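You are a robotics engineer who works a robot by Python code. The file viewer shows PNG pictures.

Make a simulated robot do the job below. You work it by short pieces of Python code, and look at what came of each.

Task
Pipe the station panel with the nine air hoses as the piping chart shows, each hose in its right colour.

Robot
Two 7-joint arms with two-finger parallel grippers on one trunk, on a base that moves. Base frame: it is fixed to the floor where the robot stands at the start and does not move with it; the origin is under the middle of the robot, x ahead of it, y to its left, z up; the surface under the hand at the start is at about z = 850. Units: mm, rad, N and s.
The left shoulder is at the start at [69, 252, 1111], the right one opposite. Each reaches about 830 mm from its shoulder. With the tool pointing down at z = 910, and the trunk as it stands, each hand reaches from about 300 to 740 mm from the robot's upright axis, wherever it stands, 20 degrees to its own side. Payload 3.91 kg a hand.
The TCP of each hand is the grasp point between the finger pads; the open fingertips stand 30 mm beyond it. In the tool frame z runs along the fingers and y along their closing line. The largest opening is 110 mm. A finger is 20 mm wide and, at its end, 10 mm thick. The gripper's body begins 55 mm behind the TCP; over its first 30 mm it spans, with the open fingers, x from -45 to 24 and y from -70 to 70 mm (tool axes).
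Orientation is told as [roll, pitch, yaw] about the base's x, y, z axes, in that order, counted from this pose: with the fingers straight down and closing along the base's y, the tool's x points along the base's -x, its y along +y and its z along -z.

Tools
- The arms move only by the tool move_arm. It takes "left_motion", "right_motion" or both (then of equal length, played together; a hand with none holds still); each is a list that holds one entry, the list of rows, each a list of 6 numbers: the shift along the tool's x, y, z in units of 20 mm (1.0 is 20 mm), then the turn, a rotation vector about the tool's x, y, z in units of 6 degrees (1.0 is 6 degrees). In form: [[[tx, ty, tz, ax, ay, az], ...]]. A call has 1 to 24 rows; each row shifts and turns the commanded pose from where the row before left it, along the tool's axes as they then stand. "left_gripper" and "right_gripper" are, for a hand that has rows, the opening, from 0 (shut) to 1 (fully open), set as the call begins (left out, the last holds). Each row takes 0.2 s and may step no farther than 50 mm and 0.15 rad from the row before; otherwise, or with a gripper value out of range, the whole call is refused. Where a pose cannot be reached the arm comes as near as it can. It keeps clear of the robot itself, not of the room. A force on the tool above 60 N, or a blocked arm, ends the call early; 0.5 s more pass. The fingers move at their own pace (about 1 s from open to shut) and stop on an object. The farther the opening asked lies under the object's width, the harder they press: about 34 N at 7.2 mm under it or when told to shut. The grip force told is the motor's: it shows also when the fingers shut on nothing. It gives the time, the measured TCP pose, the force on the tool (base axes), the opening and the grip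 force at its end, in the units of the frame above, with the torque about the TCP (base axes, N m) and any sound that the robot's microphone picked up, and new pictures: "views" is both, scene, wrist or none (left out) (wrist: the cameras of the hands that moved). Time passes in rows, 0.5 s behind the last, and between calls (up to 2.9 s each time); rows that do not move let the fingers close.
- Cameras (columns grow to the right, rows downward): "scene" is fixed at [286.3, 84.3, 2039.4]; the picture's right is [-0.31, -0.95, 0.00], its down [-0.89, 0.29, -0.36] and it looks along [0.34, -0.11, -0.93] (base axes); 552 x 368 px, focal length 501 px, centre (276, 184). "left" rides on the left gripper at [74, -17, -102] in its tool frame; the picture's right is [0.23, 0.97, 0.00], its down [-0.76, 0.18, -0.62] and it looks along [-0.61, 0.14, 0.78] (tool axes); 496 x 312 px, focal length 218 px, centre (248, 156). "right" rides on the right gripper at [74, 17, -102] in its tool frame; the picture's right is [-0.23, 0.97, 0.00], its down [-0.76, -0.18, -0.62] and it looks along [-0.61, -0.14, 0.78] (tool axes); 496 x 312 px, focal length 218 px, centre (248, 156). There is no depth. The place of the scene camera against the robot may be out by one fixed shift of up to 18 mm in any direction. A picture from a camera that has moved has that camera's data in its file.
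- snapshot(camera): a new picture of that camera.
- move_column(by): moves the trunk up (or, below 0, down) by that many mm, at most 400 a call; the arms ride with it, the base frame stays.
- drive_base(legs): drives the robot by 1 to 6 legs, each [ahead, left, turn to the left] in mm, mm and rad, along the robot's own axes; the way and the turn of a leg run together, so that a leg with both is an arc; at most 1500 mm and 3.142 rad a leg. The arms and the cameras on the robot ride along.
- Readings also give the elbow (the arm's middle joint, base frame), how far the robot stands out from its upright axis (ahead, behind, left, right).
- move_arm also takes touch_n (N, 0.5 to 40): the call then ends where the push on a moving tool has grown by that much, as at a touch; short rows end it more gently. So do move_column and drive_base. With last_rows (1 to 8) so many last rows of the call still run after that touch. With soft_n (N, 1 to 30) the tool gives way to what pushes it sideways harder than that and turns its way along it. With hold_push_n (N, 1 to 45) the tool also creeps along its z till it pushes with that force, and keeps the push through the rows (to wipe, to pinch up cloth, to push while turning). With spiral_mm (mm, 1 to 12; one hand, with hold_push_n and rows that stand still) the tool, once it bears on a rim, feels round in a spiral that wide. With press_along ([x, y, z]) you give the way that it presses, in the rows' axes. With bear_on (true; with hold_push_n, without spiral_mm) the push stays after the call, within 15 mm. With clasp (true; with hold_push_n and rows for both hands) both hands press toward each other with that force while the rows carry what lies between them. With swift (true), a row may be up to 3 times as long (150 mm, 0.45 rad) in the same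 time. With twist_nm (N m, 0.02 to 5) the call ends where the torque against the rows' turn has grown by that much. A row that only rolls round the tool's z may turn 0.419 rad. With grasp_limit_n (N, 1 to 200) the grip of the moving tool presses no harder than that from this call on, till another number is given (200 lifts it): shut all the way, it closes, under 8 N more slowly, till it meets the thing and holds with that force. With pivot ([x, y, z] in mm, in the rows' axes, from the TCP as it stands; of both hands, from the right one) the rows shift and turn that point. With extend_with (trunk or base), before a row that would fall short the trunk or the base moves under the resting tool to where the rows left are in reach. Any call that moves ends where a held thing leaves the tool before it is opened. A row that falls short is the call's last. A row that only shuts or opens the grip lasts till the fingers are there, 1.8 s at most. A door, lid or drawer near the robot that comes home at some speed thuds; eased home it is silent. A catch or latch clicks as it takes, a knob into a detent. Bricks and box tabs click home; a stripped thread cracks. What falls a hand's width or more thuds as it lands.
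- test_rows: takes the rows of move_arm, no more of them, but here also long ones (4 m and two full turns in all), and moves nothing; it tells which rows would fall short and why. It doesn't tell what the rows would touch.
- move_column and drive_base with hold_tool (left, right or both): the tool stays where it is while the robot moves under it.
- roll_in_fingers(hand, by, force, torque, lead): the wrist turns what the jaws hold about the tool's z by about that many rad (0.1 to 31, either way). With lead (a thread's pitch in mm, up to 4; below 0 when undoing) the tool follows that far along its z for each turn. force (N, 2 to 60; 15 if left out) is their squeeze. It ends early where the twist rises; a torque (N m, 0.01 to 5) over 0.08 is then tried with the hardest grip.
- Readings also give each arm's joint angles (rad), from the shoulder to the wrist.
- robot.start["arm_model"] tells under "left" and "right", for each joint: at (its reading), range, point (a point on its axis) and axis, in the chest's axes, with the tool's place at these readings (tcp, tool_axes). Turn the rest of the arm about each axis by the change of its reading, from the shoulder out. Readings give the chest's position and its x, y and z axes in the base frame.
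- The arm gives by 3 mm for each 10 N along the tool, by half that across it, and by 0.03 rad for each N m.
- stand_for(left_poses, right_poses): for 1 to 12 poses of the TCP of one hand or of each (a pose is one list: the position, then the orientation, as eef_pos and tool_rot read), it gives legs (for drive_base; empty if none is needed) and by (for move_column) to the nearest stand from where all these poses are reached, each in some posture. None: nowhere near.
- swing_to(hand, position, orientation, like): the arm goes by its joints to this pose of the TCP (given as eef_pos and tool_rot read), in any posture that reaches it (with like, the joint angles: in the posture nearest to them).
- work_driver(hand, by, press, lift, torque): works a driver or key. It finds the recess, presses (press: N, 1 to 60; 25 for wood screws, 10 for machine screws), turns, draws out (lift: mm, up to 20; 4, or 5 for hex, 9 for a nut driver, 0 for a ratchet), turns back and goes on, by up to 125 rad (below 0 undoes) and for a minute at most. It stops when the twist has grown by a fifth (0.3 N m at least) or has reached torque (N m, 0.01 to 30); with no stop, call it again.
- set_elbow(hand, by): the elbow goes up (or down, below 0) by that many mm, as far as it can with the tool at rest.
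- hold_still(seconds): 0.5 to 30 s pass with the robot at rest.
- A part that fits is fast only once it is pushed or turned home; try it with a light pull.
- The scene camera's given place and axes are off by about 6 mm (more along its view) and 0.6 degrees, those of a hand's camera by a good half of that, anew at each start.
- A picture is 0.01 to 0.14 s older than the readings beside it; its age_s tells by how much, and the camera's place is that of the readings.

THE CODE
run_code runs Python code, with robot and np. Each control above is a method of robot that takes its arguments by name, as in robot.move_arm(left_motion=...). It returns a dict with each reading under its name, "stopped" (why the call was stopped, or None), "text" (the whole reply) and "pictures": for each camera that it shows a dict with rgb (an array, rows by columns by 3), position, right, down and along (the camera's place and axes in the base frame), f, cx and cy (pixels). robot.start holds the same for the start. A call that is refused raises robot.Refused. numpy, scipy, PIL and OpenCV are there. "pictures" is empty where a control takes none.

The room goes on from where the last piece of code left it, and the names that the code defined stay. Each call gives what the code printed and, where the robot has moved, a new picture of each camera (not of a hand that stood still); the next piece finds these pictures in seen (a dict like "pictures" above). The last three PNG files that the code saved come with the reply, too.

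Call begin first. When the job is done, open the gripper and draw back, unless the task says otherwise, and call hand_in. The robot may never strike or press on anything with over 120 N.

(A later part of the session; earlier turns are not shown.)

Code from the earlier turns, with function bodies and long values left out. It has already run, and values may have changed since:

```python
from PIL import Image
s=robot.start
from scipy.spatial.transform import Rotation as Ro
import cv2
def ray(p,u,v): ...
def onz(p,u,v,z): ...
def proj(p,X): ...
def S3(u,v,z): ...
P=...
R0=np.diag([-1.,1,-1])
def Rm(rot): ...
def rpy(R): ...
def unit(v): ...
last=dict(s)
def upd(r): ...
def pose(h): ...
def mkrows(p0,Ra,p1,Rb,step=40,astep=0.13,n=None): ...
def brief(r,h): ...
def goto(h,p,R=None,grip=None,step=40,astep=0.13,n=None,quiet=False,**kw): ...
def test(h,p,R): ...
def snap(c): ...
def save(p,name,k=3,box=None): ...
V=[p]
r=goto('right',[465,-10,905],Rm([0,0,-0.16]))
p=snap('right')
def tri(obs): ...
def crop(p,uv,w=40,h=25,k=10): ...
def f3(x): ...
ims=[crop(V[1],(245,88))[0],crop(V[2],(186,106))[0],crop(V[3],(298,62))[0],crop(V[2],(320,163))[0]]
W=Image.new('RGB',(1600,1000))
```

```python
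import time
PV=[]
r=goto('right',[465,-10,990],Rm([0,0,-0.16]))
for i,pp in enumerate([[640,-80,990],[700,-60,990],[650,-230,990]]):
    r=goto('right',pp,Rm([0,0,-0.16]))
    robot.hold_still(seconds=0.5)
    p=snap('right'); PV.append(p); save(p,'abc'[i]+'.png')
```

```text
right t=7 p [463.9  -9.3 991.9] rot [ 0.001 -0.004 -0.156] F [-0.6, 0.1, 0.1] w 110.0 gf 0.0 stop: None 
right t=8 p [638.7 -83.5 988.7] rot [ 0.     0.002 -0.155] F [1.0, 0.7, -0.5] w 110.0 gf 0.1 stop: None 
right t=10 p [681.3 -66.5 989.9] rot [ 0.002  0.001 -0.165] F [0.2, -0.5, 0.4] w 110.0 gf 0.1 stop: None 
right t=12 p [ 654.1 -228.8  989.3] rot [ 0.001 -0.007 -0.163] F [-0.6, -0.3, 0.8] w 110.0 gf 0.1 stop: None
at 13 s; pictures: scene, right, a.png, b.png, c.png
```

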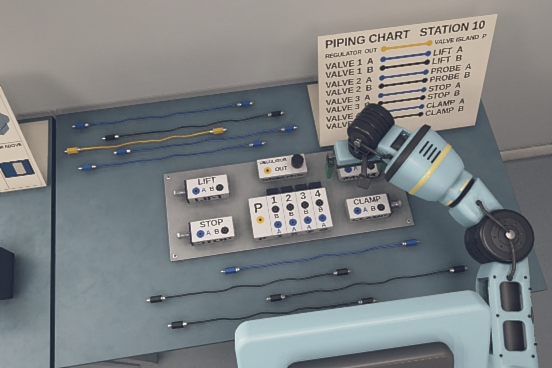

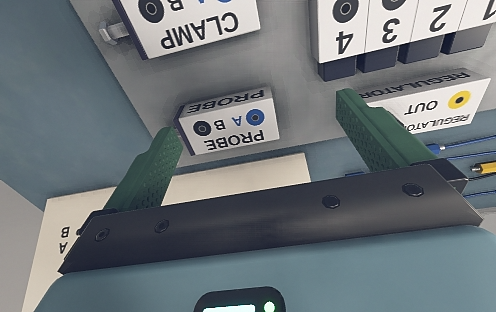

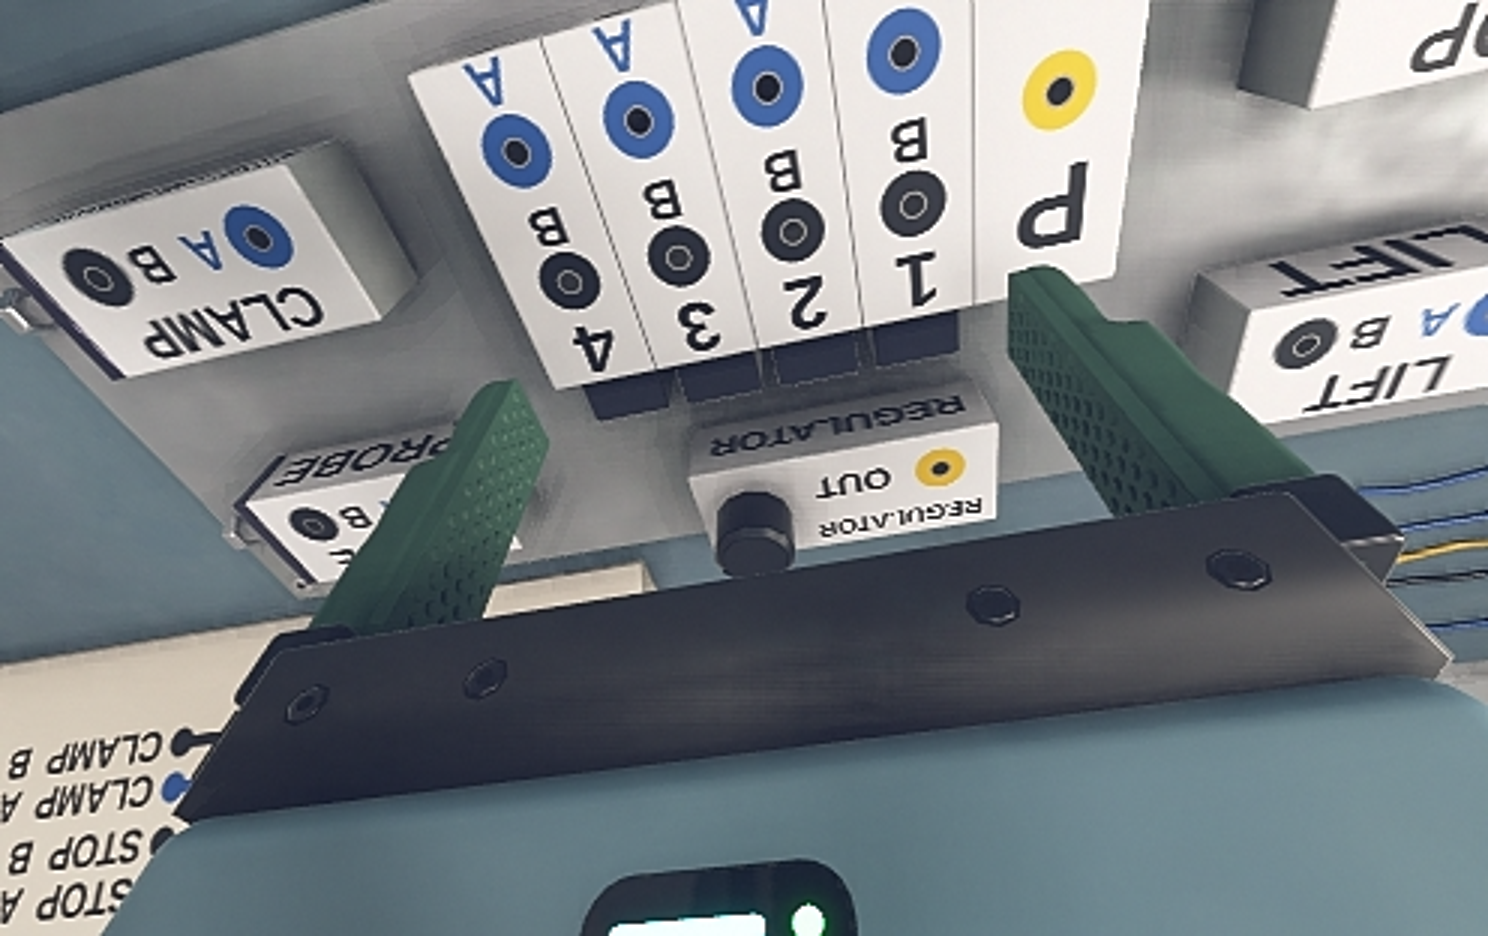

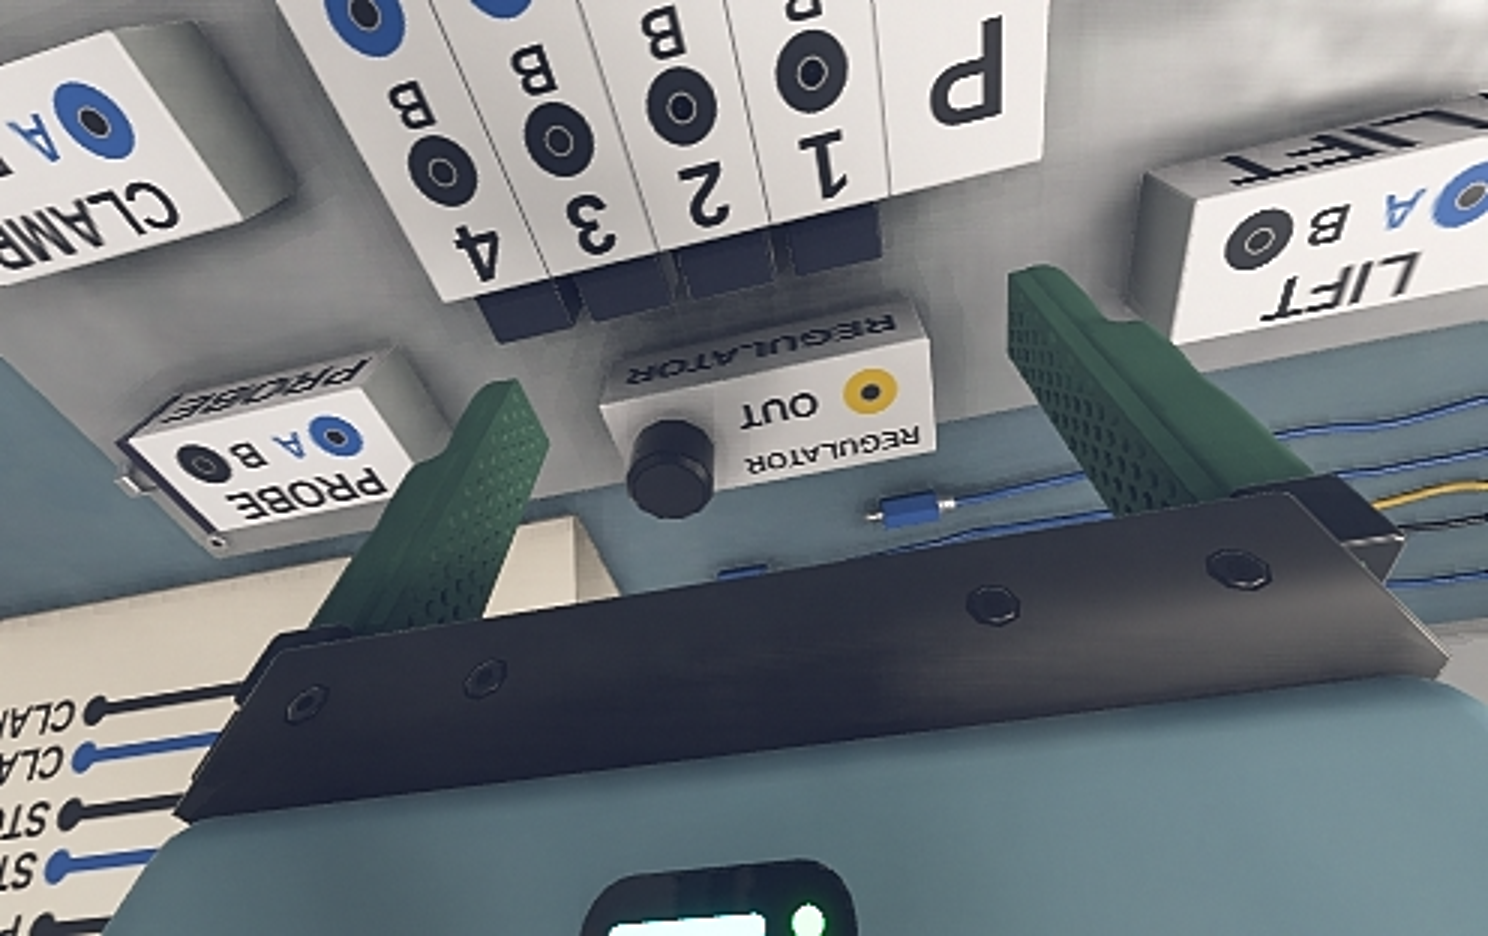

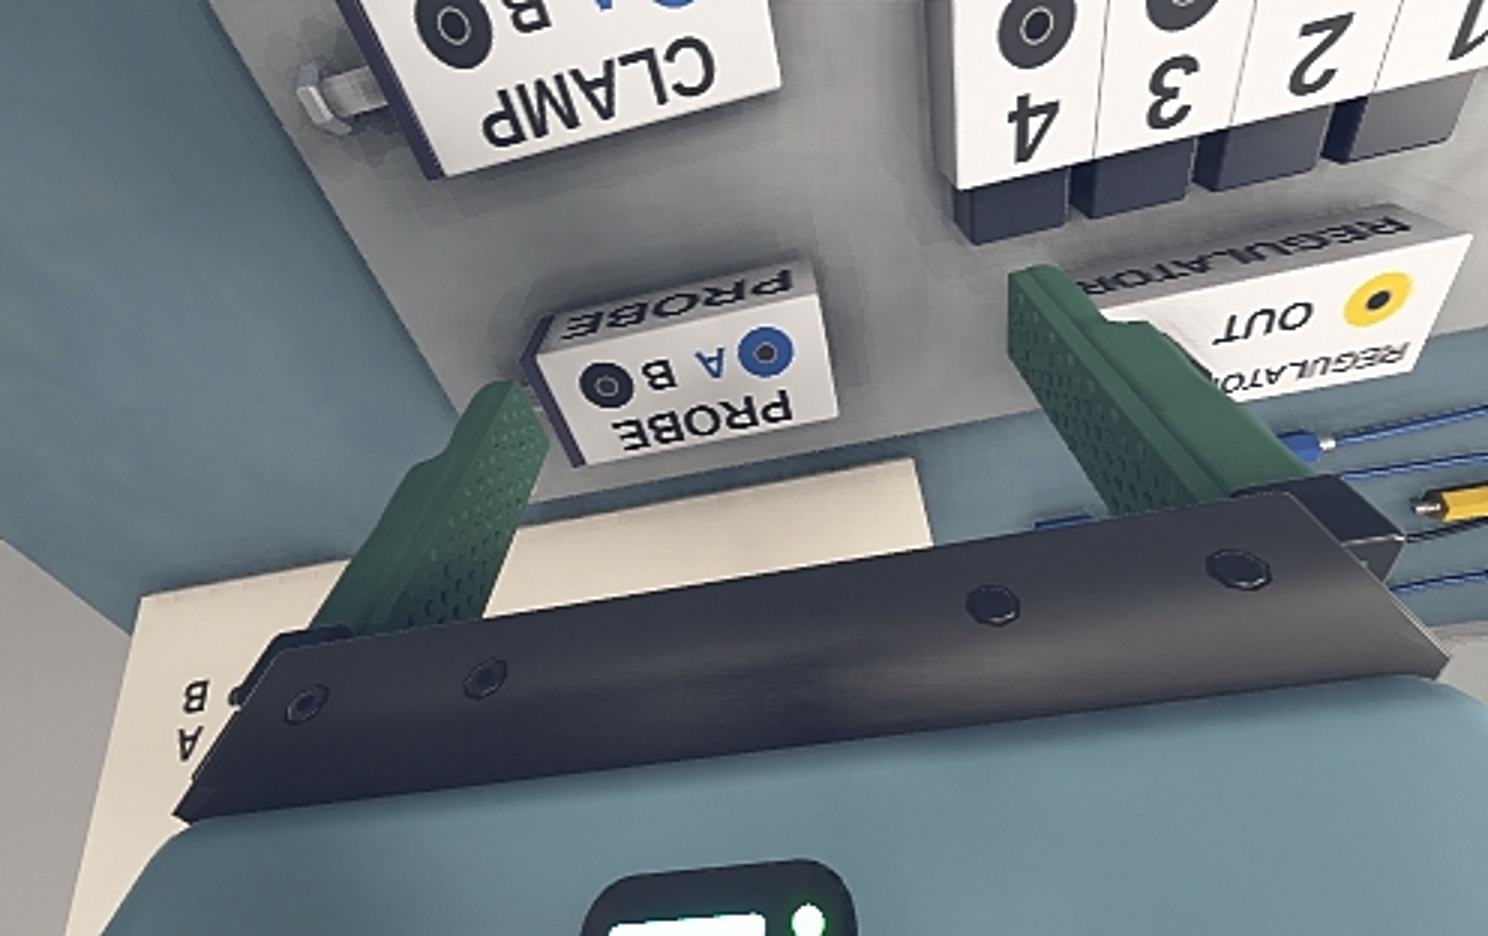

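```python
def still(t=0.5): return upd(robot.hold_still(seconds=t))
def look(h):
    r=upd(robot.snapshot(camera=h)); p=r['pictures'][h]
    if h!='scene': p['tcp'],p['R']=pose(h)
    return p
still()
r=robot.snapshot(camera='right'); print([k for k in r.keys()])
for nm,o in {'1B':[(0,913,203),(1,812,71)],'4B':[(0,569,282),(1,442,172),(2,1037,24)],'reg':[(0,940,467),(1,870,391),(2,1378,300)],'probeB':[(0,312,524),(1,203,463),(2,606,385)]}.items():
    print(nm,tri([(PV[i],f3(u),f3(v)) for i,u,v in o]))
print(last['text'])
for tgt in ([966,0,870],):
    for Rr in ([0.78,0,0],[0,-0.7,0]):
        print(robot.stand_for(right_poses=[list(tgt)+Rr]))
```

```text
['stopped', 'text', 'taken', 'pictures']
1B (array([640.36981295, -31.11520441, 891.83926035]), [array([ 0.3, -0.3]), array([-0.4,  0.4])])
4B (array([ 623.51385983, -137.88072361,  890.91531738]), [array([ 0.5, -0.3]), array([-0.3,  0.8]), array([-0. , -0.6])])
reg (array([743.13347915, -44.1067931 , 891.08246788]), [array([ 0.1, -0.1]), array([-0.,  1.]), array([-0.1, -1. ])])
probeB (array([ 674.64289252, -294.45693077,  890.4594828 ]), [array([ 0.7, -0.4]), array([-0.4,  1.1]), array([-0.3, -0.9])])
clock: 13.3
left_eef_pos: [300.0, 329.3, 1120.8]
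left_tool_rot: [0.001, 0.001, 0.0]
left_ft_force: [-0.6, -0.6, 0.6]
left_mean force: [-0.17, -0.18, 0.24]
left_ft_torque: [0.01, 0.01, 0.02]
left_gripper_width: 109.8
left_finger_force: 0.0
left_joint angles: [2.513, 1.312, -1.253, 2.3, 2.192, -2.011, 1.152]
left_elbow: [166.4, 564.9, 1162.7]
right_eef_pos: [649.6, -230.2, 990.0]
right_tool_rot: [-0.001, -0.005, -0.155]
right_ft_force: [0.1, 0.7, 0.3]
right_mean force: [-0.11, 0.13, -0.14]
right_ft_torque: [0.01, 0.01, 0.02]
right_gripper_width: 110.0
right_finger_force: 0.1
right_joint angles: [2.244, 0.457, -1.658, 1.038, -1.44, 1.63, -2.407]
right_elbow: [375.1, -373.1, 1157.7]
trunk travel left (down, up): [-375.0, 139.0]
robot x, y, heading: [1.2, 1.6, 0.004]
stands out: [702.0, 300.0, 636.0, 442.0]
chest position: [51.7, 1.1, 1118.1]
chest axes: [[0.8733, 0.0, -0.4872], [0.0, 1.0, 0.0], [0.4872, 0.0, 0.8733]]
{'stopped': None, 'text': 'legs: [[300.0, 150.0, 0.0], [0.0, 0.0, 0.524]]\nby: 100.0', 'legs': [[300.0, 150.0, 0.0], [0.0, 0.0, 0.524]], 'by': 100.0, 'pictures': {}}
{'stopped': None, 'text': 'legs: [[300.0, 150.0, 0.0]]\nby: 0.0', 'legs': [[300.0, 150.0, 0.0]], 'by': 0.0, 'pictures': {}}
at 13 s; pictures: scene
```

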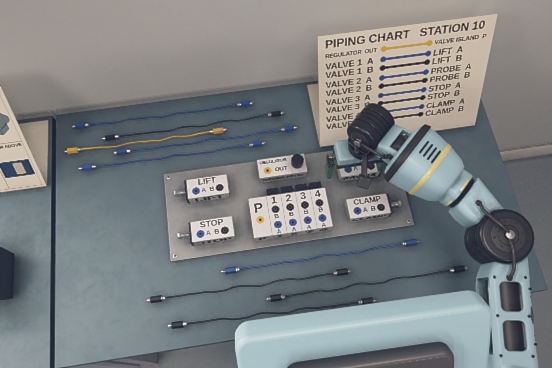

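```python
def goto(h,p,R=None,grip=None,step=40,astep=0.13,n=None,quiet=False,settle=2,**kw):
    p0,Ra=pose(h)
    if R is None: R=Ra
    rows=mkrows(p0,Ra,p,R,step,astep,n)+[[0.]*6]*settle
    for i in range(0,len(rows),24):
        a={h+'_motion':[rows[i:i+24]]}
        if grip is not None: a[h+'_gripper']=grip
        r=upd(robot.move_arm(**a,**kw))
        if r['stopped']: break
    if not quiet: brief(r,h)
    return r
goto('right',[520,-200,1020],Rm([0,0,-0.16]))
T=([230,480,1000],Rm([0,0,-1.3]))
print(test('left',*T)['text'])
T=([250,450,1050],Rm([0,0.2,-0.9]))
print(test('left',*T)['text'])
save(look('left'),'a.png')
```

```text
right t=15 p [ 522.8 -199.1 1021.2] rot [ 0.001 -0.002 -0.164] F [0.2, 0.6, -0.1] w 110.0 gf 0.1 stop: None 
every row is in reach
left hand would fall short: row 5, 6, 7, 8, 9, 10, 11, 12 (row 5: joint 1, 6 at its end (1 is at the shoulder); short by 13.0 mm and 0.07 rad; another posture of the arm reaches the last pose; with extend_with the robot looks for a place from which the rows are in reach)
at 15 s; pictures: scene, right, a.png
```

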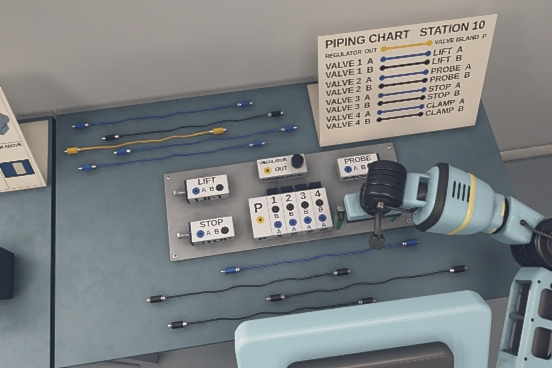

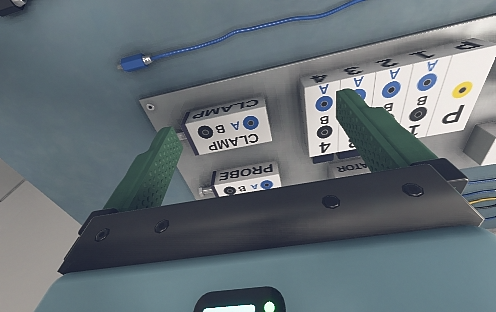

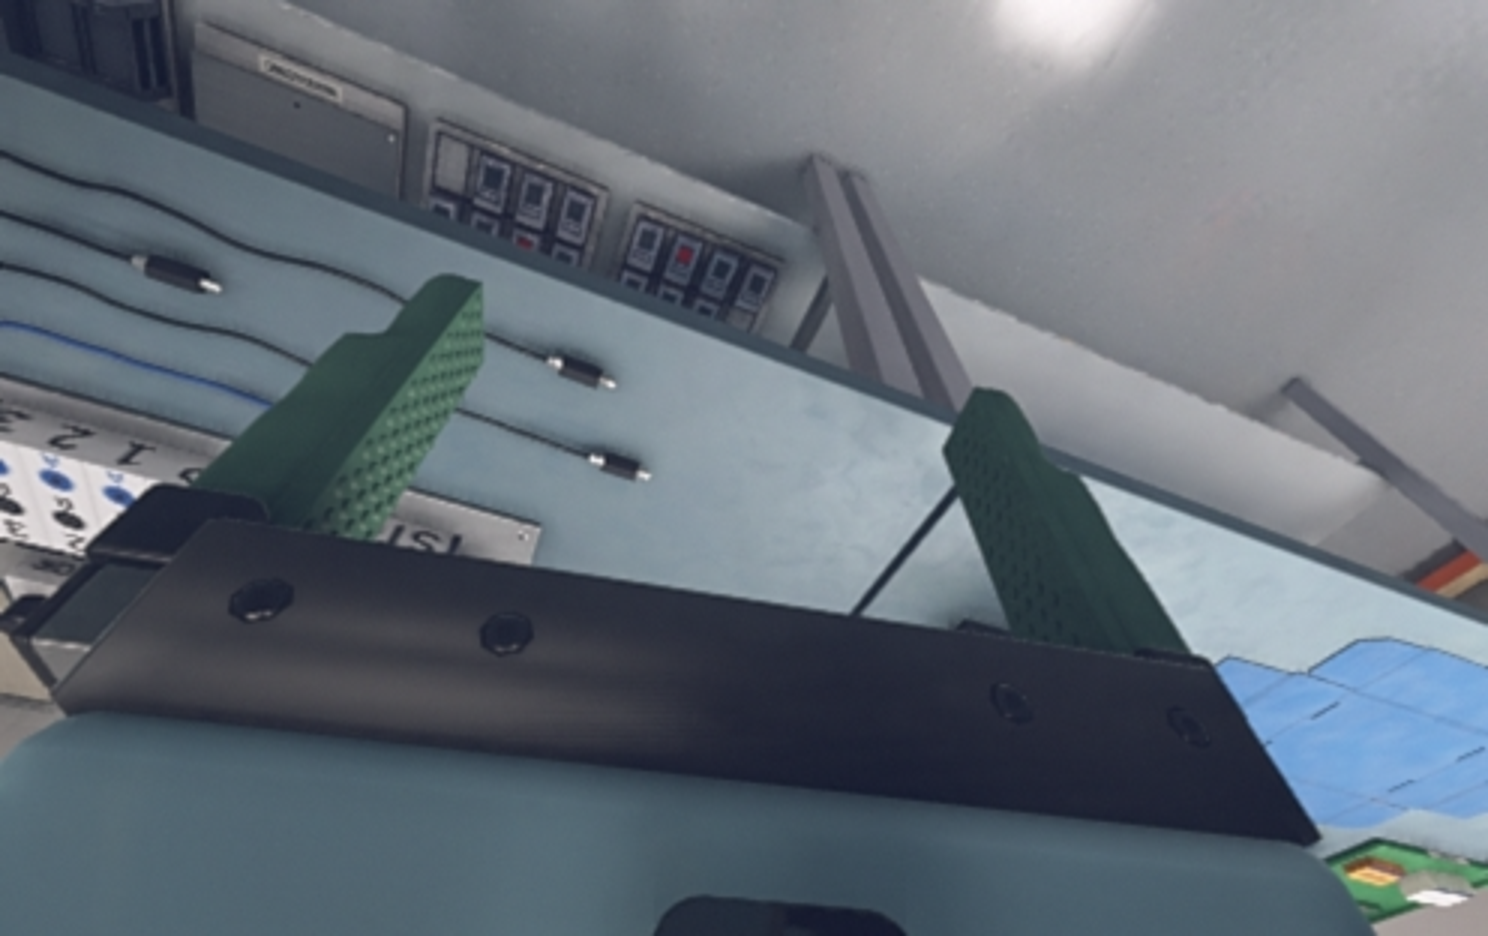

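```python
T=([230,480,1000],Rm([0,0,-1.3]))
goto('left',*T)
p=look('left'); save(p,'a.png'); LV=[p]
T=([200,470,1000],Rm([0,0.4,-1.3]))
print(test('left',*T)['text'])
```

```text
left t=18 p [227.7 480.3 996.6] rot [ 0.002  0.    -1.301] F [-0.2, -0.5, -0.1] w 109.8 gf 0.1 stop: None 
left hand would fall short: row 7 (row 7: joint 4 at its end (1 is at the shoulder); short by 5.0 mm and 0.035 rad; the last pose is in reach with the trunk moved by -150.0 mm; with extend_with the robot looks for a place from which the rows are in reach)
at 18 s; pictures: scene, left, a.png
```

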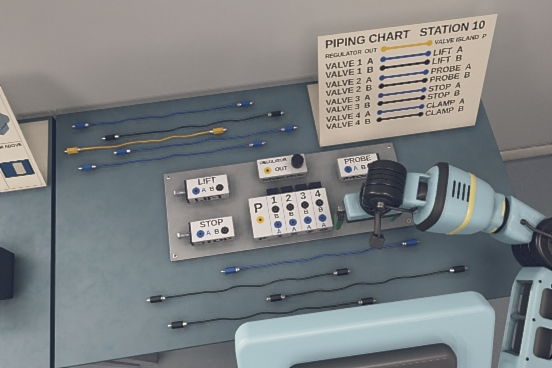

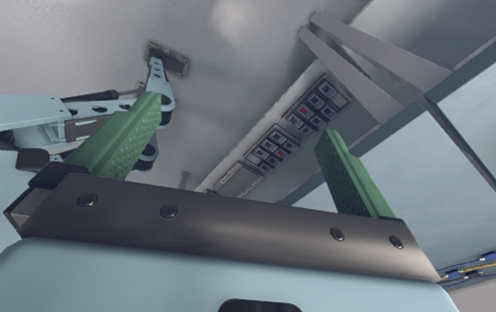

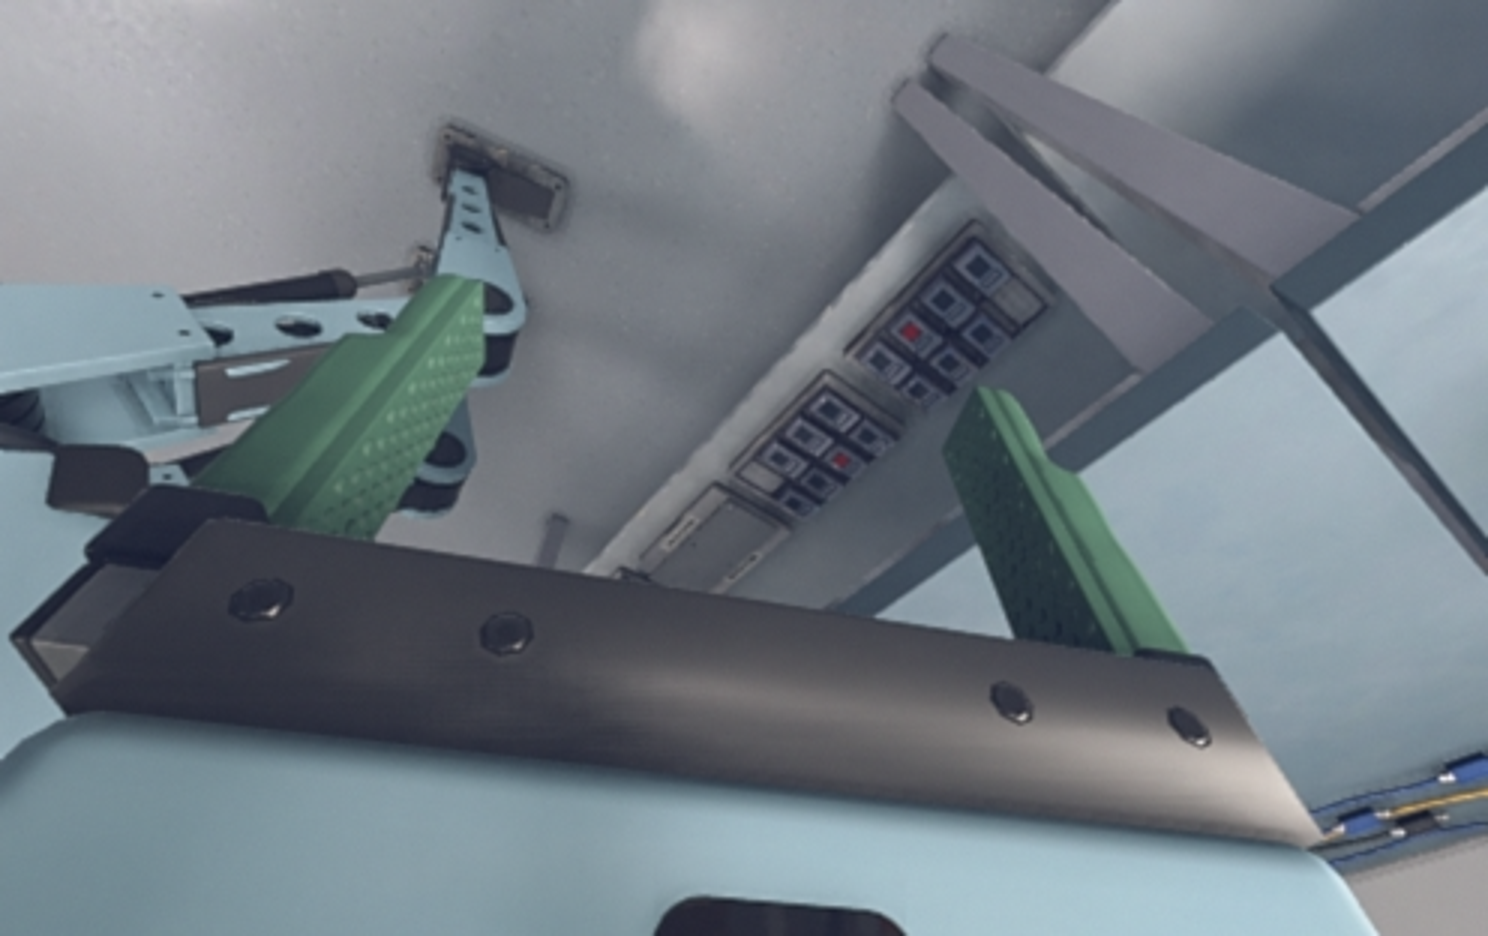

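```python
p=LV[0]
TH=np.radians(-9.2)
Wd=np.array([np.cos(TH),np.sin(TH),0]); Ud=np.array([np.sin(TH),-np.cos(TH),0]); Zd=np.array([0,0,1.])
def uw(X): return np.round([X@Ud,X@Wd,X[2]],1)
for nm,(u,v,z) in {'toe1':(569,180,0),'toe2':(550,230,0),'heel':(443,122,0),'leg':(897,95,0),'knee400':(527,315,400),'knee500':(527,315,500),'shelf100':(800,345,100),'shelf200':(800,345,200),'edge':(1280,335,850),'edge2':(1080,470,850),'hip':(190,340,800)}.items():
    X=onz(p,f3(u),f3(v),z); print(nm,X.round(),uw(X))
print(last['text'])
```

```text
toe1 [ 85. 160.   0.] [-171.6   57.9    0. ]
toe2 [83. 70.  0.] [-82.1  70.7   0. ]
heel [-110.  148.    0.] [-129.  -131.9    0. ]
leg [470. 505.   0.] [-573.5  382.8    0. ]
knee400 [130. 137. 400.] [-156.4  105.9  400. ]
knee500 [138. 196. 500.] [-215.7  105.2  500. ]
shelf100 [525. 129. 100.] [-211.6  497.9  100. ]
shelf200 [492. 171. 200.] [-247.5  458.1  200. ]
edge [447. 542. 850.] [-606.9  354.3  850. ]
edge2 [428. 451. 850.] [-513.2  350.7  850. ]
hip [ 20. 278. 800.] [-277.6  -24.4  800. ]
taken
at 18 s; pictures: none, as the robot has not moved
```

```python
goto('left',[330,420,1080],Rm([0,0,0]))
def UW(u,w,z): return Ud*u+Wd*w+Zd*z
CAMP={'right':np.array([74,17,-102.]),'left':np.array([74,-17,-102.])}
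def viewpose(h,T,R,d=170,off=(0,0,0)):
    # TCP such that T lies along camera->(0,0,45) ray at distance d
    dirv=unit(np.array([8,0,45.])+off-CAMP[h])
    return np.array(T,float)-R@(CAMP[h]+dirv*d)
def ok(h,p,R): return test(h,p,R)['text'].startswith('every')
CV={'right':[],'left':[]}
def calview(h,T,rot,d=230):
    R=Rm(rot); p=viewpose(h,T,R,d)
    if p[2]<985: p=viewpose(h,T,R,d+ (985-p[2])*1.4)
    if p[2]<980: p[2]=980
    if not ok(h,p,R): print('no',p.round(),rot); return
    goto(h,p,R,quiet=True); still(); still()
    CV[h].append(look(h)); print('ok',p.round(),rot)
V0=UW(-20,615,891)
for T,rot in [(UW(150,610,891),[0,0,-0.16]),(UW(150,690,891),[0,-0.4,-0.16]),(V0,[0,-0.6,-0.16]),(V0,[0,0,-0.16]),(V0,[0.35,-0.2,0.4]),(V0,[0,0,0.9]),(V0,[-0.3,0,-0.5]),(V0,[0,0.2,-1.2]),(V0,[0,0.5,-1.7]),(UW(-50,680,891),[0,0.4,-1.6]),(UW(-180,620,891),[0,0.4,-1.7]),(UW(-180,620,891),[0,-0.3,0.3]),(UW(-200,660,891),[0,-0.5,0.5]),(UW(-60,720,891),[0,-0.6,0.1]),(V0,[0,0.2,-2.6])]:
    calview('right',T,rot)
W=Image.new('RGB',(496*4,312*4))
for i,p in enumerate(CV['right']): W.paste(Image.fromarray(p['rgb']),((i%4)*496,(i//4)*312))
W.save('a.png')
```

```text
left t=20 p [ 331.3  420.5 1080.8] rot [-0.001  0.001  0.002] F [0.0, -0.7, -0.3] w 109.8 gf 0.2 stop: None 
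ok [ 560. -235.  998.] [0, 0, -0.16]
ok [ 596. -241.  985.] [0, -0.4, -0.16]
ok [516. -54. 980.] [0, -0.6, -0.16]
ok [592. -68. 998.] [0, 0, -0.16]
ok [ 585. -122.  988.] [0.35, -0.2, 0.4]
no [592. -90. 998.] [0, 0, 0.9]
ok [611. -36. 991.] [-0.3, 0, -0.5]
ok [618. -78. 999.] [0, 0.2, -1.2]
ok [ 613. -113.  994.] [0, 0.5, -1.7]
ok [686. -83. 997.] [0, 0.4, -1.6]
ok [645.  54. 997.] [0, 0.4, -1.7]
ok [591.  70. 987.] [0, -0.3, 0.3]
ok [610.  61. 983.] [0, -0.5, 0.5]
ok [623. -56. 980.] [0, -0.6, 0.1]
ok [612. -86. 999.] [0, 0.2, -2.6]
at 62 s; pictures: scene, right, left, a.png
```

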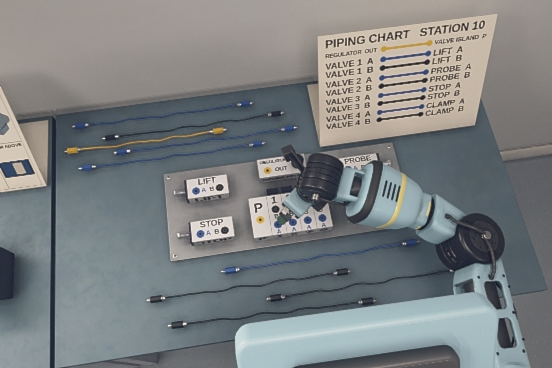

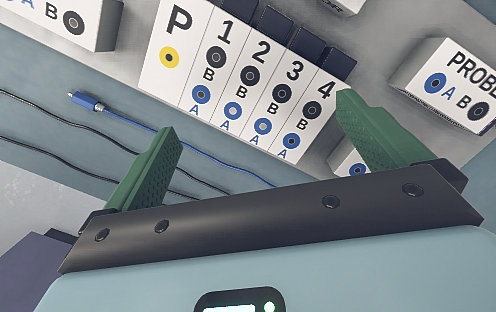

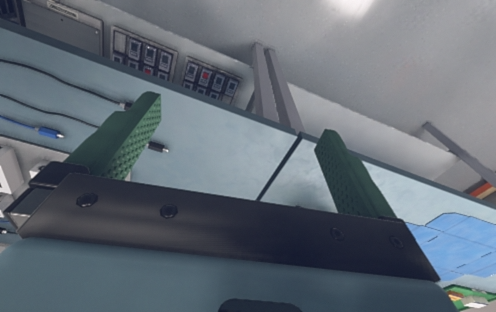

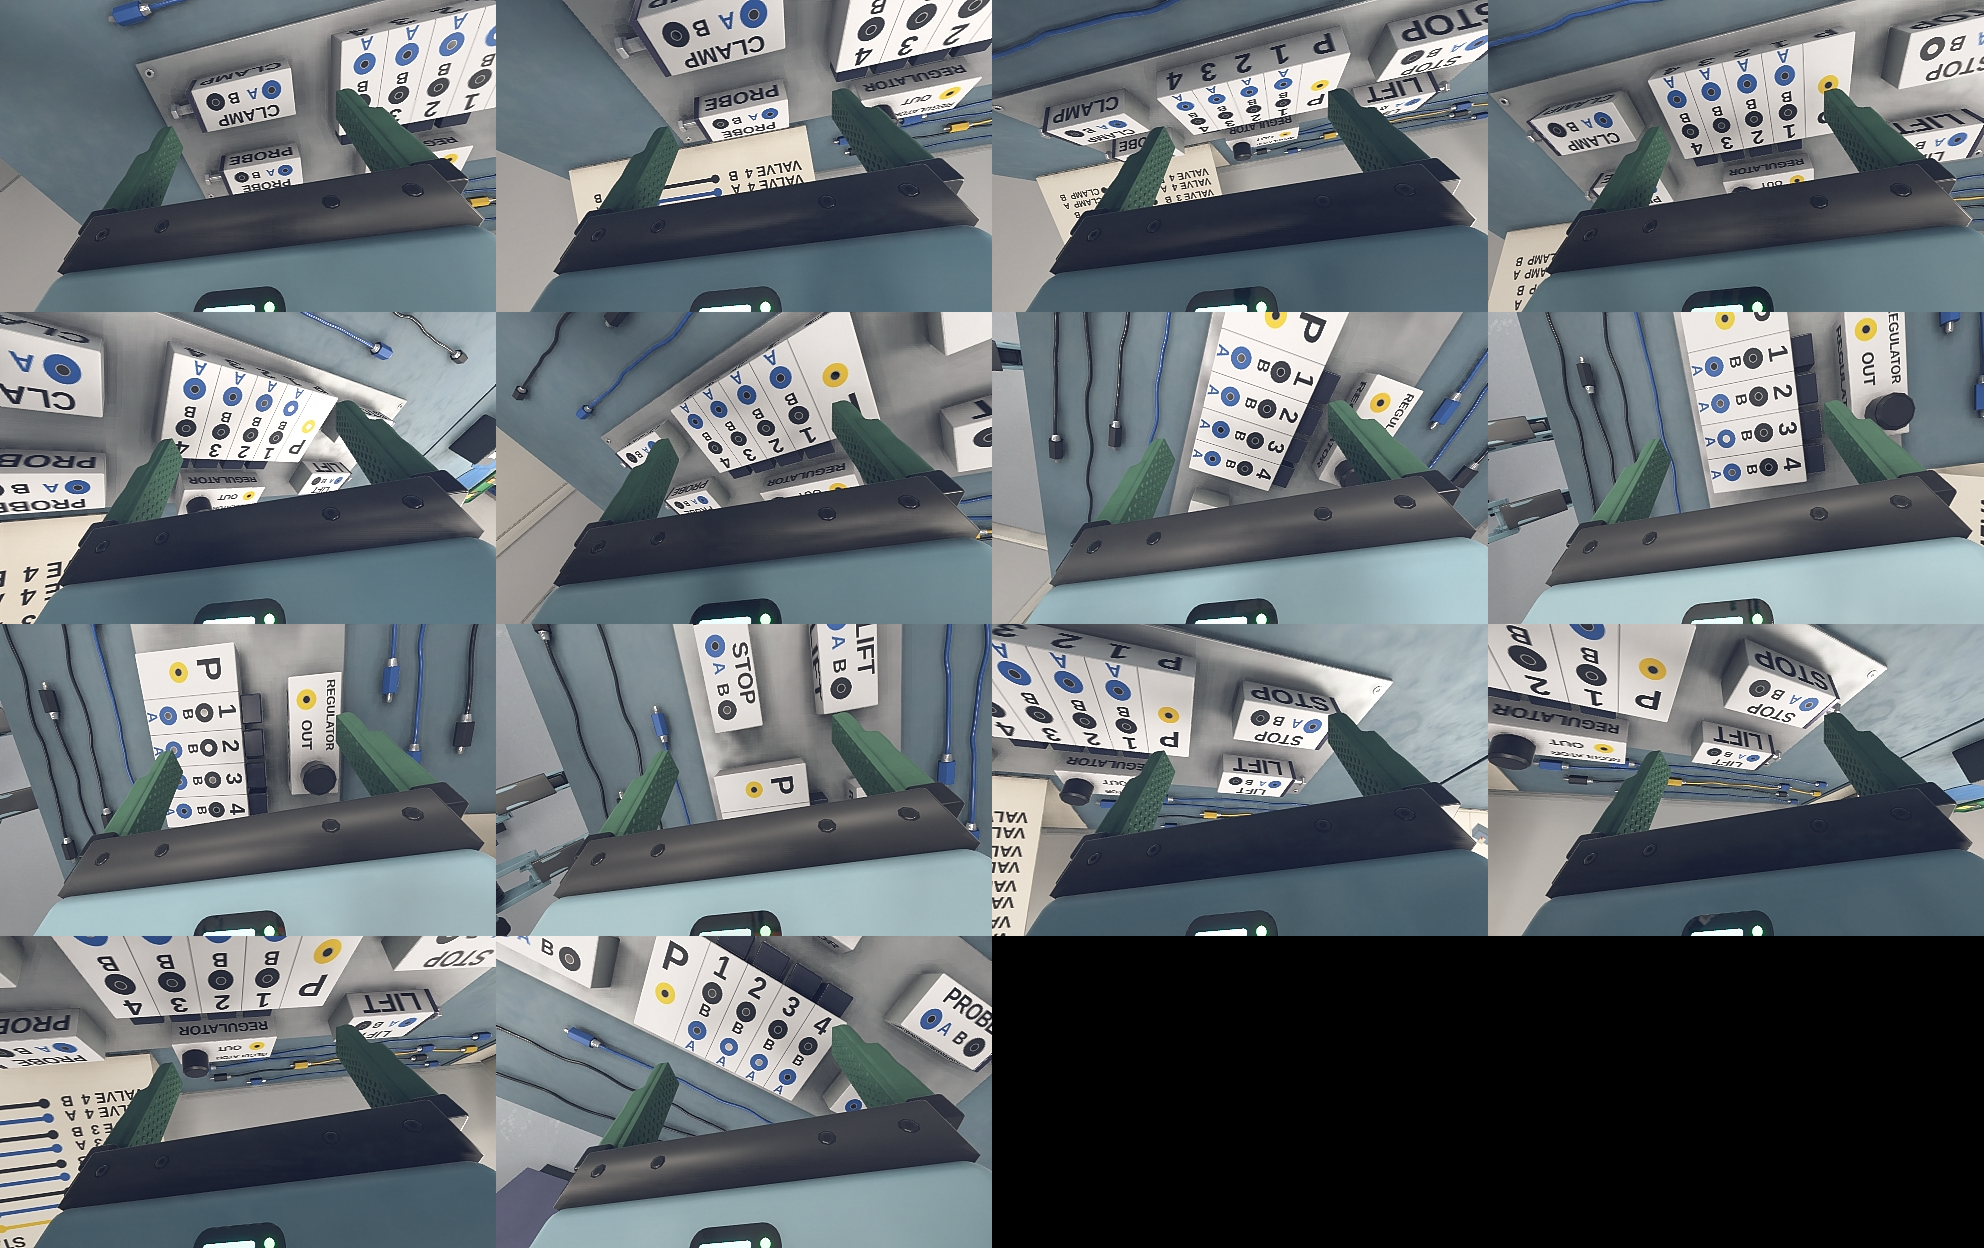

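```python
from scipy.optimize import least_squares
from scipy.ndimage import map_coordinates
PORT={k:S3(*a,891)+np.array([-10,0,0]) for k,a in P.items()}
def projN(p,X):
    d=np.asarray(X,float)-p['position']; z=d@p['along']
    return np.stack([p['cx']+p['f']*(d@p['right'])/z,p['cy']+p['f']*(d@p['down'])/z],-1)
def warp(p,C,e1,e2,half=(20,20),res=4,order=1):
    a=np.arange(-half[0]*res,half[0]*res+1)/res; b=np.arange(-half[1]*res,half[1]*res+1)/res
    X=C+a[None,:,None]*e1+b[:,None,None]*e2
    uv=projN(p,X).astype(np.float32)
    return cv2.remap(np.ascontiguousarray(p['rgb']),uv[...,0],uv[...,1],cv2.INTER_CUBIC,borderMode=cv2.BORDER_CONSTANT)
MASK={}
m=np.zeros((312,496),np.uint8); cv2.fillPoly(m,[np.array([(0,312),(55,270),(80,210),(105,205),(135,152),(150,146),(158,126),(174,124),(186,147),(165,204),(368,170),(334,120),(334,88),(352,86),(372,104),(385,105),(440,157),(452,157),(470,180),(486,222),(496,230),(496,312)],np.int32)],1); MASK['right']=m
m=np.zeros((312,496),np.uint8); cv2.fillPoly(m,[np.array([(0,312),(0,210),(48,162),(62,160),(113,110),(128,108),(142,90),(163,91),(163,122),(128,178),(334,206),(313,150),(323,127),(338,128),(350,150),(362,156),(398,216),(408,218),(442,280),(462,312)],np.int32)],1); MASK['left']=m
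def visible(h,p,X,r=13):
    a=np.linspace(0,2*np.pi,16); uv=projN(p,X+r*np.stack([np.cos(a),np.sin(a),0*a],-1))
    if (X-p['position'])@p['along']<30: return False
    if uv.min()<1 or uv[:,0].max()>494 or uv[:,1].max()>310: return False
    return not MASK[h][uv[:,1].astype(int),uv[:,0].astype(int)].any()
def ringfit(p,X,search=5):
    res=4; im=warp(p,X,Ud,-Wd,(22,22),res).astype(np.float32).min(2)
    yy,xx=np.mgrid[-56:57,-56:57]/res; rr=np.hypot(xx,yy)
    T=np.where((rr<10.5)&(rr>5),-1.,0)+np.where((rr>12)&(rr<14),1.6,0); T-=T.mean()*0
    T[T>0]/=T[T>0].sum(); T[T<0]/=-T[T<0].sum()
    M=cv2.matchTemplate(im,T.astype(np.float32),cv2.TM_CCORR); c=M.shape[0]//2; k=int(search*res)
    Ms=M[c-k:c+k+1,c-k:c+k+1]; j,i=np.unravel_index(Ms.argmax(),Ms.shape)
    cx,cy=(i-k)/res,(j-k)/res
    ang=np.linspace(0,2*np.pi,48,endpoint=False); rs=np.arange(8,14.5,0.1)
    for it in range(2):
        pts=[]
        for a in ang:
            pr=map_coordinates(im,[(22+cy+rs*np.sin(a))*res,(22+cx+rs*np.cos(a))*res],order=1)
            g=np.maximum(np.gradient(pr),0); k0=g.argmax(); sl=slice(max(0,k0-10),k0+11)
            if g[sl].sum()>15:
                r=(g[sl]**2*rs[sl]).sum()/(g[sl]**2).sum(); pts.append((cx+r*np.cos(a),cy+r*np.sin(a)))
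        pts=np.array(pts)
        if len(pts)<30: return None
        f=least_squares(lambda q:np.hypot(pts[:,0]-q[0],pts[:,1]-q[1])-q[2],[cx,cy,11.3],loss='soft_l1',f_scale=0.2)
        cx,cy,r=f.x
    return X+Ud*cx-Wd*cy,r,np.sqrt(np.mean(f.fun**2))
# nominal mounts as reported
def mount(p):
    R=p['R']; return R.T@(p['position']-p['tcp']), R.T@np.stack([p['right'],p['down'],p['along']],1)
for p in CV['right'][:4]:
    t,M=mount(p); print(t.round(2),M.round(4).tolist())
OBS={'right':[]}
for i,p in enumerate(CV['right']):
    for k,X in PORT.items():
        if visible('right',p,X) and np.linalg.norm(X-p['position'])<330:
            f=ringfit(p,X,6)
            if f and f[2]<0.5 and 10<f[1]<12.5: OBS['right'].append((i,k,proj(p,f[0]),f[1],f[2],f[0]-X))
print(len(OBS['right']))
for k in PORT: print(k,[(o[0],round(o[3],1),o[5][:2].round(1).tolist()) for o in OBS['right'] if o[1]==k])
```

```text
[  74.47   18.98 -101.74] [[-0.2278, -0.7602, -0.6084], [0.9737, -0.1772, -0.1433], [0.0011, -0.6251, 0.7807]]
[  73.7   17.9 -102.3] [[-0.2283, -0.7613, -0.6068], [0.9735, -0.1785, -0.1423], [-0.0001, -0.6232, 0.782]]
[  74.9    16.85 -100.48] [[-0.2257, -0.7608, -0.6083], [0.9742, -0.1759, -0.1413], [0.0005, -0.6246, 0.7809]]
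[  75.34   17.21 -102.02] [[-0.2286, -0.7623, -0.6057], [0.9735, -0.1788, -0.1421], [0.0, -0.6221, 0.7829]]
0
reg []
P []
1B []
2B []
3B []
4B []
1A []
2A []
3A []
4A []
liftA []
liftB []
stopA []
stopB []
probeA []
probeB []
clampA []
clampB []
at 62 s; pictures: none, as the robot has not moved
```

```python
p=CV['right'][3]
ims=[]
for k in ['1A','2A','3B','4B']:
    X=PORT[k]; print(k,X,visible('right',p,X),ringfit(p,X,6)); ims.append(warp(p,X,Ud,-Wd,(22,22),8))
Image.fromarray(np.hstack(ims)).save('a.png')
```

```text
1A [602. -25. 891.] True (array([601.17411175, -24.91464754, 891.        ]), np.float64(9.490528052891419), np.float64(0.10796982476359984))
2A [597. -61. 891.] True (array([595.28926066, -60.35682151, 891.        ]), np.float64(9.491683943684833), np.float64(0.09666445139493342))
3B [ 629. -102.  891.] True (array([ 627.77034711, -102.13907845,  891.        ]), np.float64(9.54550481140825), np.float64(0.6393481214051862))
4B [ 623. -138.  891.] True (array([ 621.83001148, -137.55402917,  891.        ]), np.float64(9.577251717648235), np.float64(0.8304152300022416))
at 62 s; pictures: a.png
```

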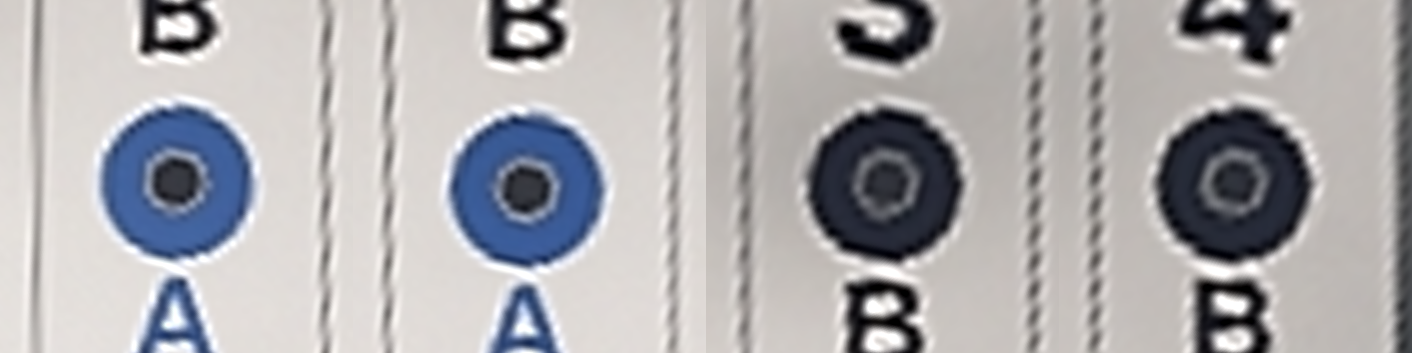

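```python
def ringfit(p,X,search=5):
    res=4; im=warp(p,X,Ud,-Wd,(22,22),res).astype(np.float32).min(2)
    yy,xx=np.mgrid[-56:57,-56:57]/res; rr=np.hypot(xx,yy)
    T=np.where((rr<9)&(rr>4.5),-1.,0)+np.where((rr>10)&(rr<12),1.,0)
    T[T>0]/=T[T>0].sum(); T[T<0]/=-T[T<0].sum()
    M=cv2.matchTemplate(im,T.astype(np.float32),cv2.TM_CCORR); c=M.shape[0]//2; k=int(search*res)
    Ms=M[c-k:c+k+1,c-k:c+k+1]; j,i=np.unravel_index(Ms.argmax(),Ms.shape)
    cx,cy=(i-k)/res,(j-k)/res
    ang=np.linspace(0,2*np.pi,48,endpoint=False); rs=np.arange(7.3,11.6,0.1)
    for it in range(2):
        pts=[]
        for a in ang:
            pr=map_coordinates(im,[(22+cy+rs*np.sin(a))*res,(22+cx+rs*np.cos(a))*res],order=1)
            g=np.maximum(np.gradient(pr),0); k0=g.argmax(); sl=slice(max(0,k0-10),k0+11)
            if g[sl].sum()>15:
                r=(g[sl]**2*rs[sl]).sum()/(g[sl]**2).sum(); pts.append((cx+r*np.cos(a),cy+r*np.sin(a)))
        pts=np.array(pts)
        if len(pts)<30: return None
        f=least_squares(lambda q:np.hypot(pts[:,0]-q[0],pts[:,1]-q[1])-q[2],[cx,cy,9.5],loss='soft_l1',f_scale=0.2)
        cx,cy,r=f.x
    return X+Ud*cx-Wd*cy,r,np.sqrt(np.mean(f.fun**2))
def detect(h,views,corr=lambda p:p):
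    O=[]
    for i,p in enumerate(views):
        p=corr(p)
        for k,X in PORT.items():
            if visible(h,p,X,11) and np.linalg.norm(X-p['position'])<330:
                f=ringfit(p,X,6)
                if f and f[2]<0.4 and 8.9<f[1]<10.1: O.append((i,k,proj(p,f[0]),f[1],f[2],f[0]-X))
    return O
OBS['right']=detect('right',CV['right'])
print(len(OBS['right']))
for k in PORT: print(k,[(o[0],o[5][:2].round(1).tolist()) for o in OBS['right'] if o[1]==k])
keys=list(PORT)
def camR(p): return np.stack([p['right'],p['down'],p['along']],1)
MT={'right':(np.mean([mount(p)[0] for p in CV['right']],0),Ro.from_matrix([mount(p)[1] for p in CV['right']]).mean().as_matrix())}
print(MT, np.std([mount(p)[0] for p in CV['right']],0))
def campose(h,p,mode):
    if mode=='cam': return p['position'],camR(p)
    if mode=='tcp': return p['tcp']+p['R']@MT[h][0],p['R']@MT[h][1]
    a,A=campose(h,p,'cam'); b,B=campose(h,p,'tcp'); return (a+b)/2,Ro.from_matrix([A,B]).mean().as_matrix()
def BA(h,mode):
    cps=[campose(h,p,mode) for p in CV[h]]
    def res(q):
        dR=Ro.from_rotvec(q[3:6]).as_matrix(); out=[]
        for i,k,uv,*_ in OBS[h]:
            o,C=cps[i]; o=o+C@q[:3]; C=C@dR; j=keys.index(k)
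            X=np.array([q[9+2*j],q[10+2*j],q[8]]); d=C.T@(X-o)
            out+=list(np.array([248,156])+q[6:8]*0+218.1*d[:2]/d[2]-uv)
        return np.array(out+list(q[6:8])+list(0.001*(q[9:]-x0[9:])))
    x0=np.r_[np.zeros(8),891,np.array([PORT[k][:2] for k in keys]).ravel()]
    f=least_squares(res,x0,loss='soft_l1',f_scale=0.5)
    print(mode,'rms',np.sqrt(np.mean(f.fun[:2*len(OBS[h])]**2)),f.x[:9].round(4))
    return f
for mode in ('cam','tcp','avg'): f=BA('right',mode)
```

```text
123
reg [(4, [1.1, 2.4]), (6, [1.2, -2.0]), (7, [3.0, -2.5]), (8, [1.5, -2.5]), (11, [-0.9, -0.3]), (12, [1.0, -0.0])]
P [(2, [0.8, 0.0]), (4, [0.1, 3.9]), (5, [-0.2, 0.4]), (8, [2.7, -2.1]), (9, [2.4, -2.3]), (10, [0.7, 0.8]), (11, [-0.8, 0.9]), (13, [0.9, -3.9])]
1B [(0, [1.5, 0.7]), (2, [1.0, -0.3]), (3, [-0.5, -0.3]), (4, [0.3, 2.5]), (5, [-0.2, -0.4]), (6, [2.0, -2.4]), (7, [4.1, -2.5]), (8, [2.7, -2.6]), (10, [1.1, -0.4]), (11, [-0.7, -0.1]), (12, [1.2, 0.1]), (13, [1.0, -4.7])]
2B [(0, [1.6, 1.2]), (2, [1.1, 0.5]), (3, [-0.4, 0.2]), (4, [0.4, 2.6]), (5, [-0.0, 0.1]), (6, [2.1, -1.9]), (7, [4.2, -1.9]), (8, [2.8, -2.0]), (10, [1.2, -0.3]), (11, [-0.6, 0.4]), (12, [1.3, 0.5]), (13, [1.2, -4.3])]
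3B [(0, [0.7, 0.8]), (2, [0.7, 0.3]), (3, [-1.2, -0.1]), (4, [-0.5, 1.8]), (5, [-0.8, -0.2]), (6, [1.3, -2.4]), (7, [3.3, -2.2]), (8, [1.9, -2.2]), (10, [0.2, -1.0]), (12, [0.5, 0.0]), (13, [0.4, -4.7])]
4B [(1, [0.6, 0.1]), (2, [1.0, 1.1]), (3, [-1.2, 0.4]), (4, [-0.5, 1.9]), (5, [-0.8, 0.3]), (6, [1.6, -2.0]), (7, [3.5, -1.7]), (8, [2.1, -1.6]), (12, [0.6, 0.4]), (13, [0.6, -4.3])]
1A [(2, [0.6, -0.1]), (3, [-0.8, 0.1]), (4, [-0.5, 2.8]), (5, [-0.5, -0.1]), (6, [1.5, -2.2]), (7, [3.7, -2.2]), (8, [2.4, -2.3]), (10, [0.2, 0.1]), (13, [0.6, -4.4])]
2A [(0, [0.1, 1.6]), (2, [-0.1, 0.8]), (3, [-1.7, 0.6]), (4, [-1.5, 3.1]), (5, [-1.4, 0.5]), (6, [0.7, -1.7]), (7, [2.8, -1.5]), (10, [-0.7, 0.3]), (13, [-0.3, -3.9])]
3A [(0, [1.2, 1.2]), (2, [1.3, 0.8]), (3, [-0.6, 0.3]), (4, [-0.4, 2.2]), (5, [-0.2, 0.1]), (6, [1.9, -2.1]), (7, [3.9, -1.9]), (10, [0.4, -0.4]), (13, [0.9, -4.4])]
4A [(0, [0.3, 1.6]), (2, [0.7, 1.5]), (3, [-1.5, 0.8]), (4, [-1.3, 2.4]), (5, [-1.0, 0.6]), (6, [1.0, -1.7]), (7, [3.0, -1.3]), (13, [0.0, -4.0])]
liftA [(10, [2.6, 1.2]), (11, [0.1, 0.4])]
liftB [(9, [3.2, -3.1]), (10, [3.0, 0.3]), (11, [0.5, -0.2])]
stopA [(9, [2.0, -3.1]), (10, [0.5, 1.3]), (11, [-1.0, 0.4])]
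stopB [(2, [-0.3, -1.1]), (3, [-1.2, 0.1]), (9, [1.6, -2.3]), (10, [-0.0, 1.6]), (11, [-1.4, 1.1]), (13, [-0.0, -4.1])]
probeA [(0, [0.9, 0.7]), (1, [0.1, 0.1]), (4, [-0.1, 0.4]), (12, [0.6, -0.4]), (13, [0.5, -4.5])]
probeB [(0, [1.3, 0.3]), (1, [0.9, -0.0]), (13, [1.1, -4.9])]
clampA [(0, [0.0, -0.1]), (2, [0.7, 0.5]), (3, [-1.7, -0.7]), (4, [-1.8, -0.2])]
clampB [(0, [0.5, 0.5]), (1, [0.6, 0.2]), (3, [-1.3, 0.1])]
{'right': (array([  74.33752066,   17.11747592, -102.51106153]), array([[-2.27182611e-01, -7.61533464e-01, -6.07004814e-01],
       [ 9.73852175e-01, -1.77686776e-01, -1.41560415e-01],
       [-5.37354596e-05, -6.23293023e-01,  7.81988366e-01]]))} [0.68761934 1.3674083  0.99086959]
cam rms 0.5681427495721466 [-2.961900e+00  1.385900e+00 -1.044900e+00 -5.000000e-04  5.000000e-04
  3.000000e-04  0.000000e+00  0.000000e+00  8.932169e+02]
tcp rms 0.4864385402735743 [-2.710800e+00  2.326900e+00  5.692000e-01  5.300000e-03 -3.000000e-04
  1.000000e-03 -0.000000e+00 -0.000000e+00  8.919152e+02]
avg rms 0.36240842687090424 [-3.007400e+00  1.694600e+00 -2.443000e-01  1.700000e-03  6.000000e-04
  6.000000e-04 -0.000000e+00  0.000000e+00  8.924988e+02]
at 62 s; pictures: none, as the robot has not moved
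```

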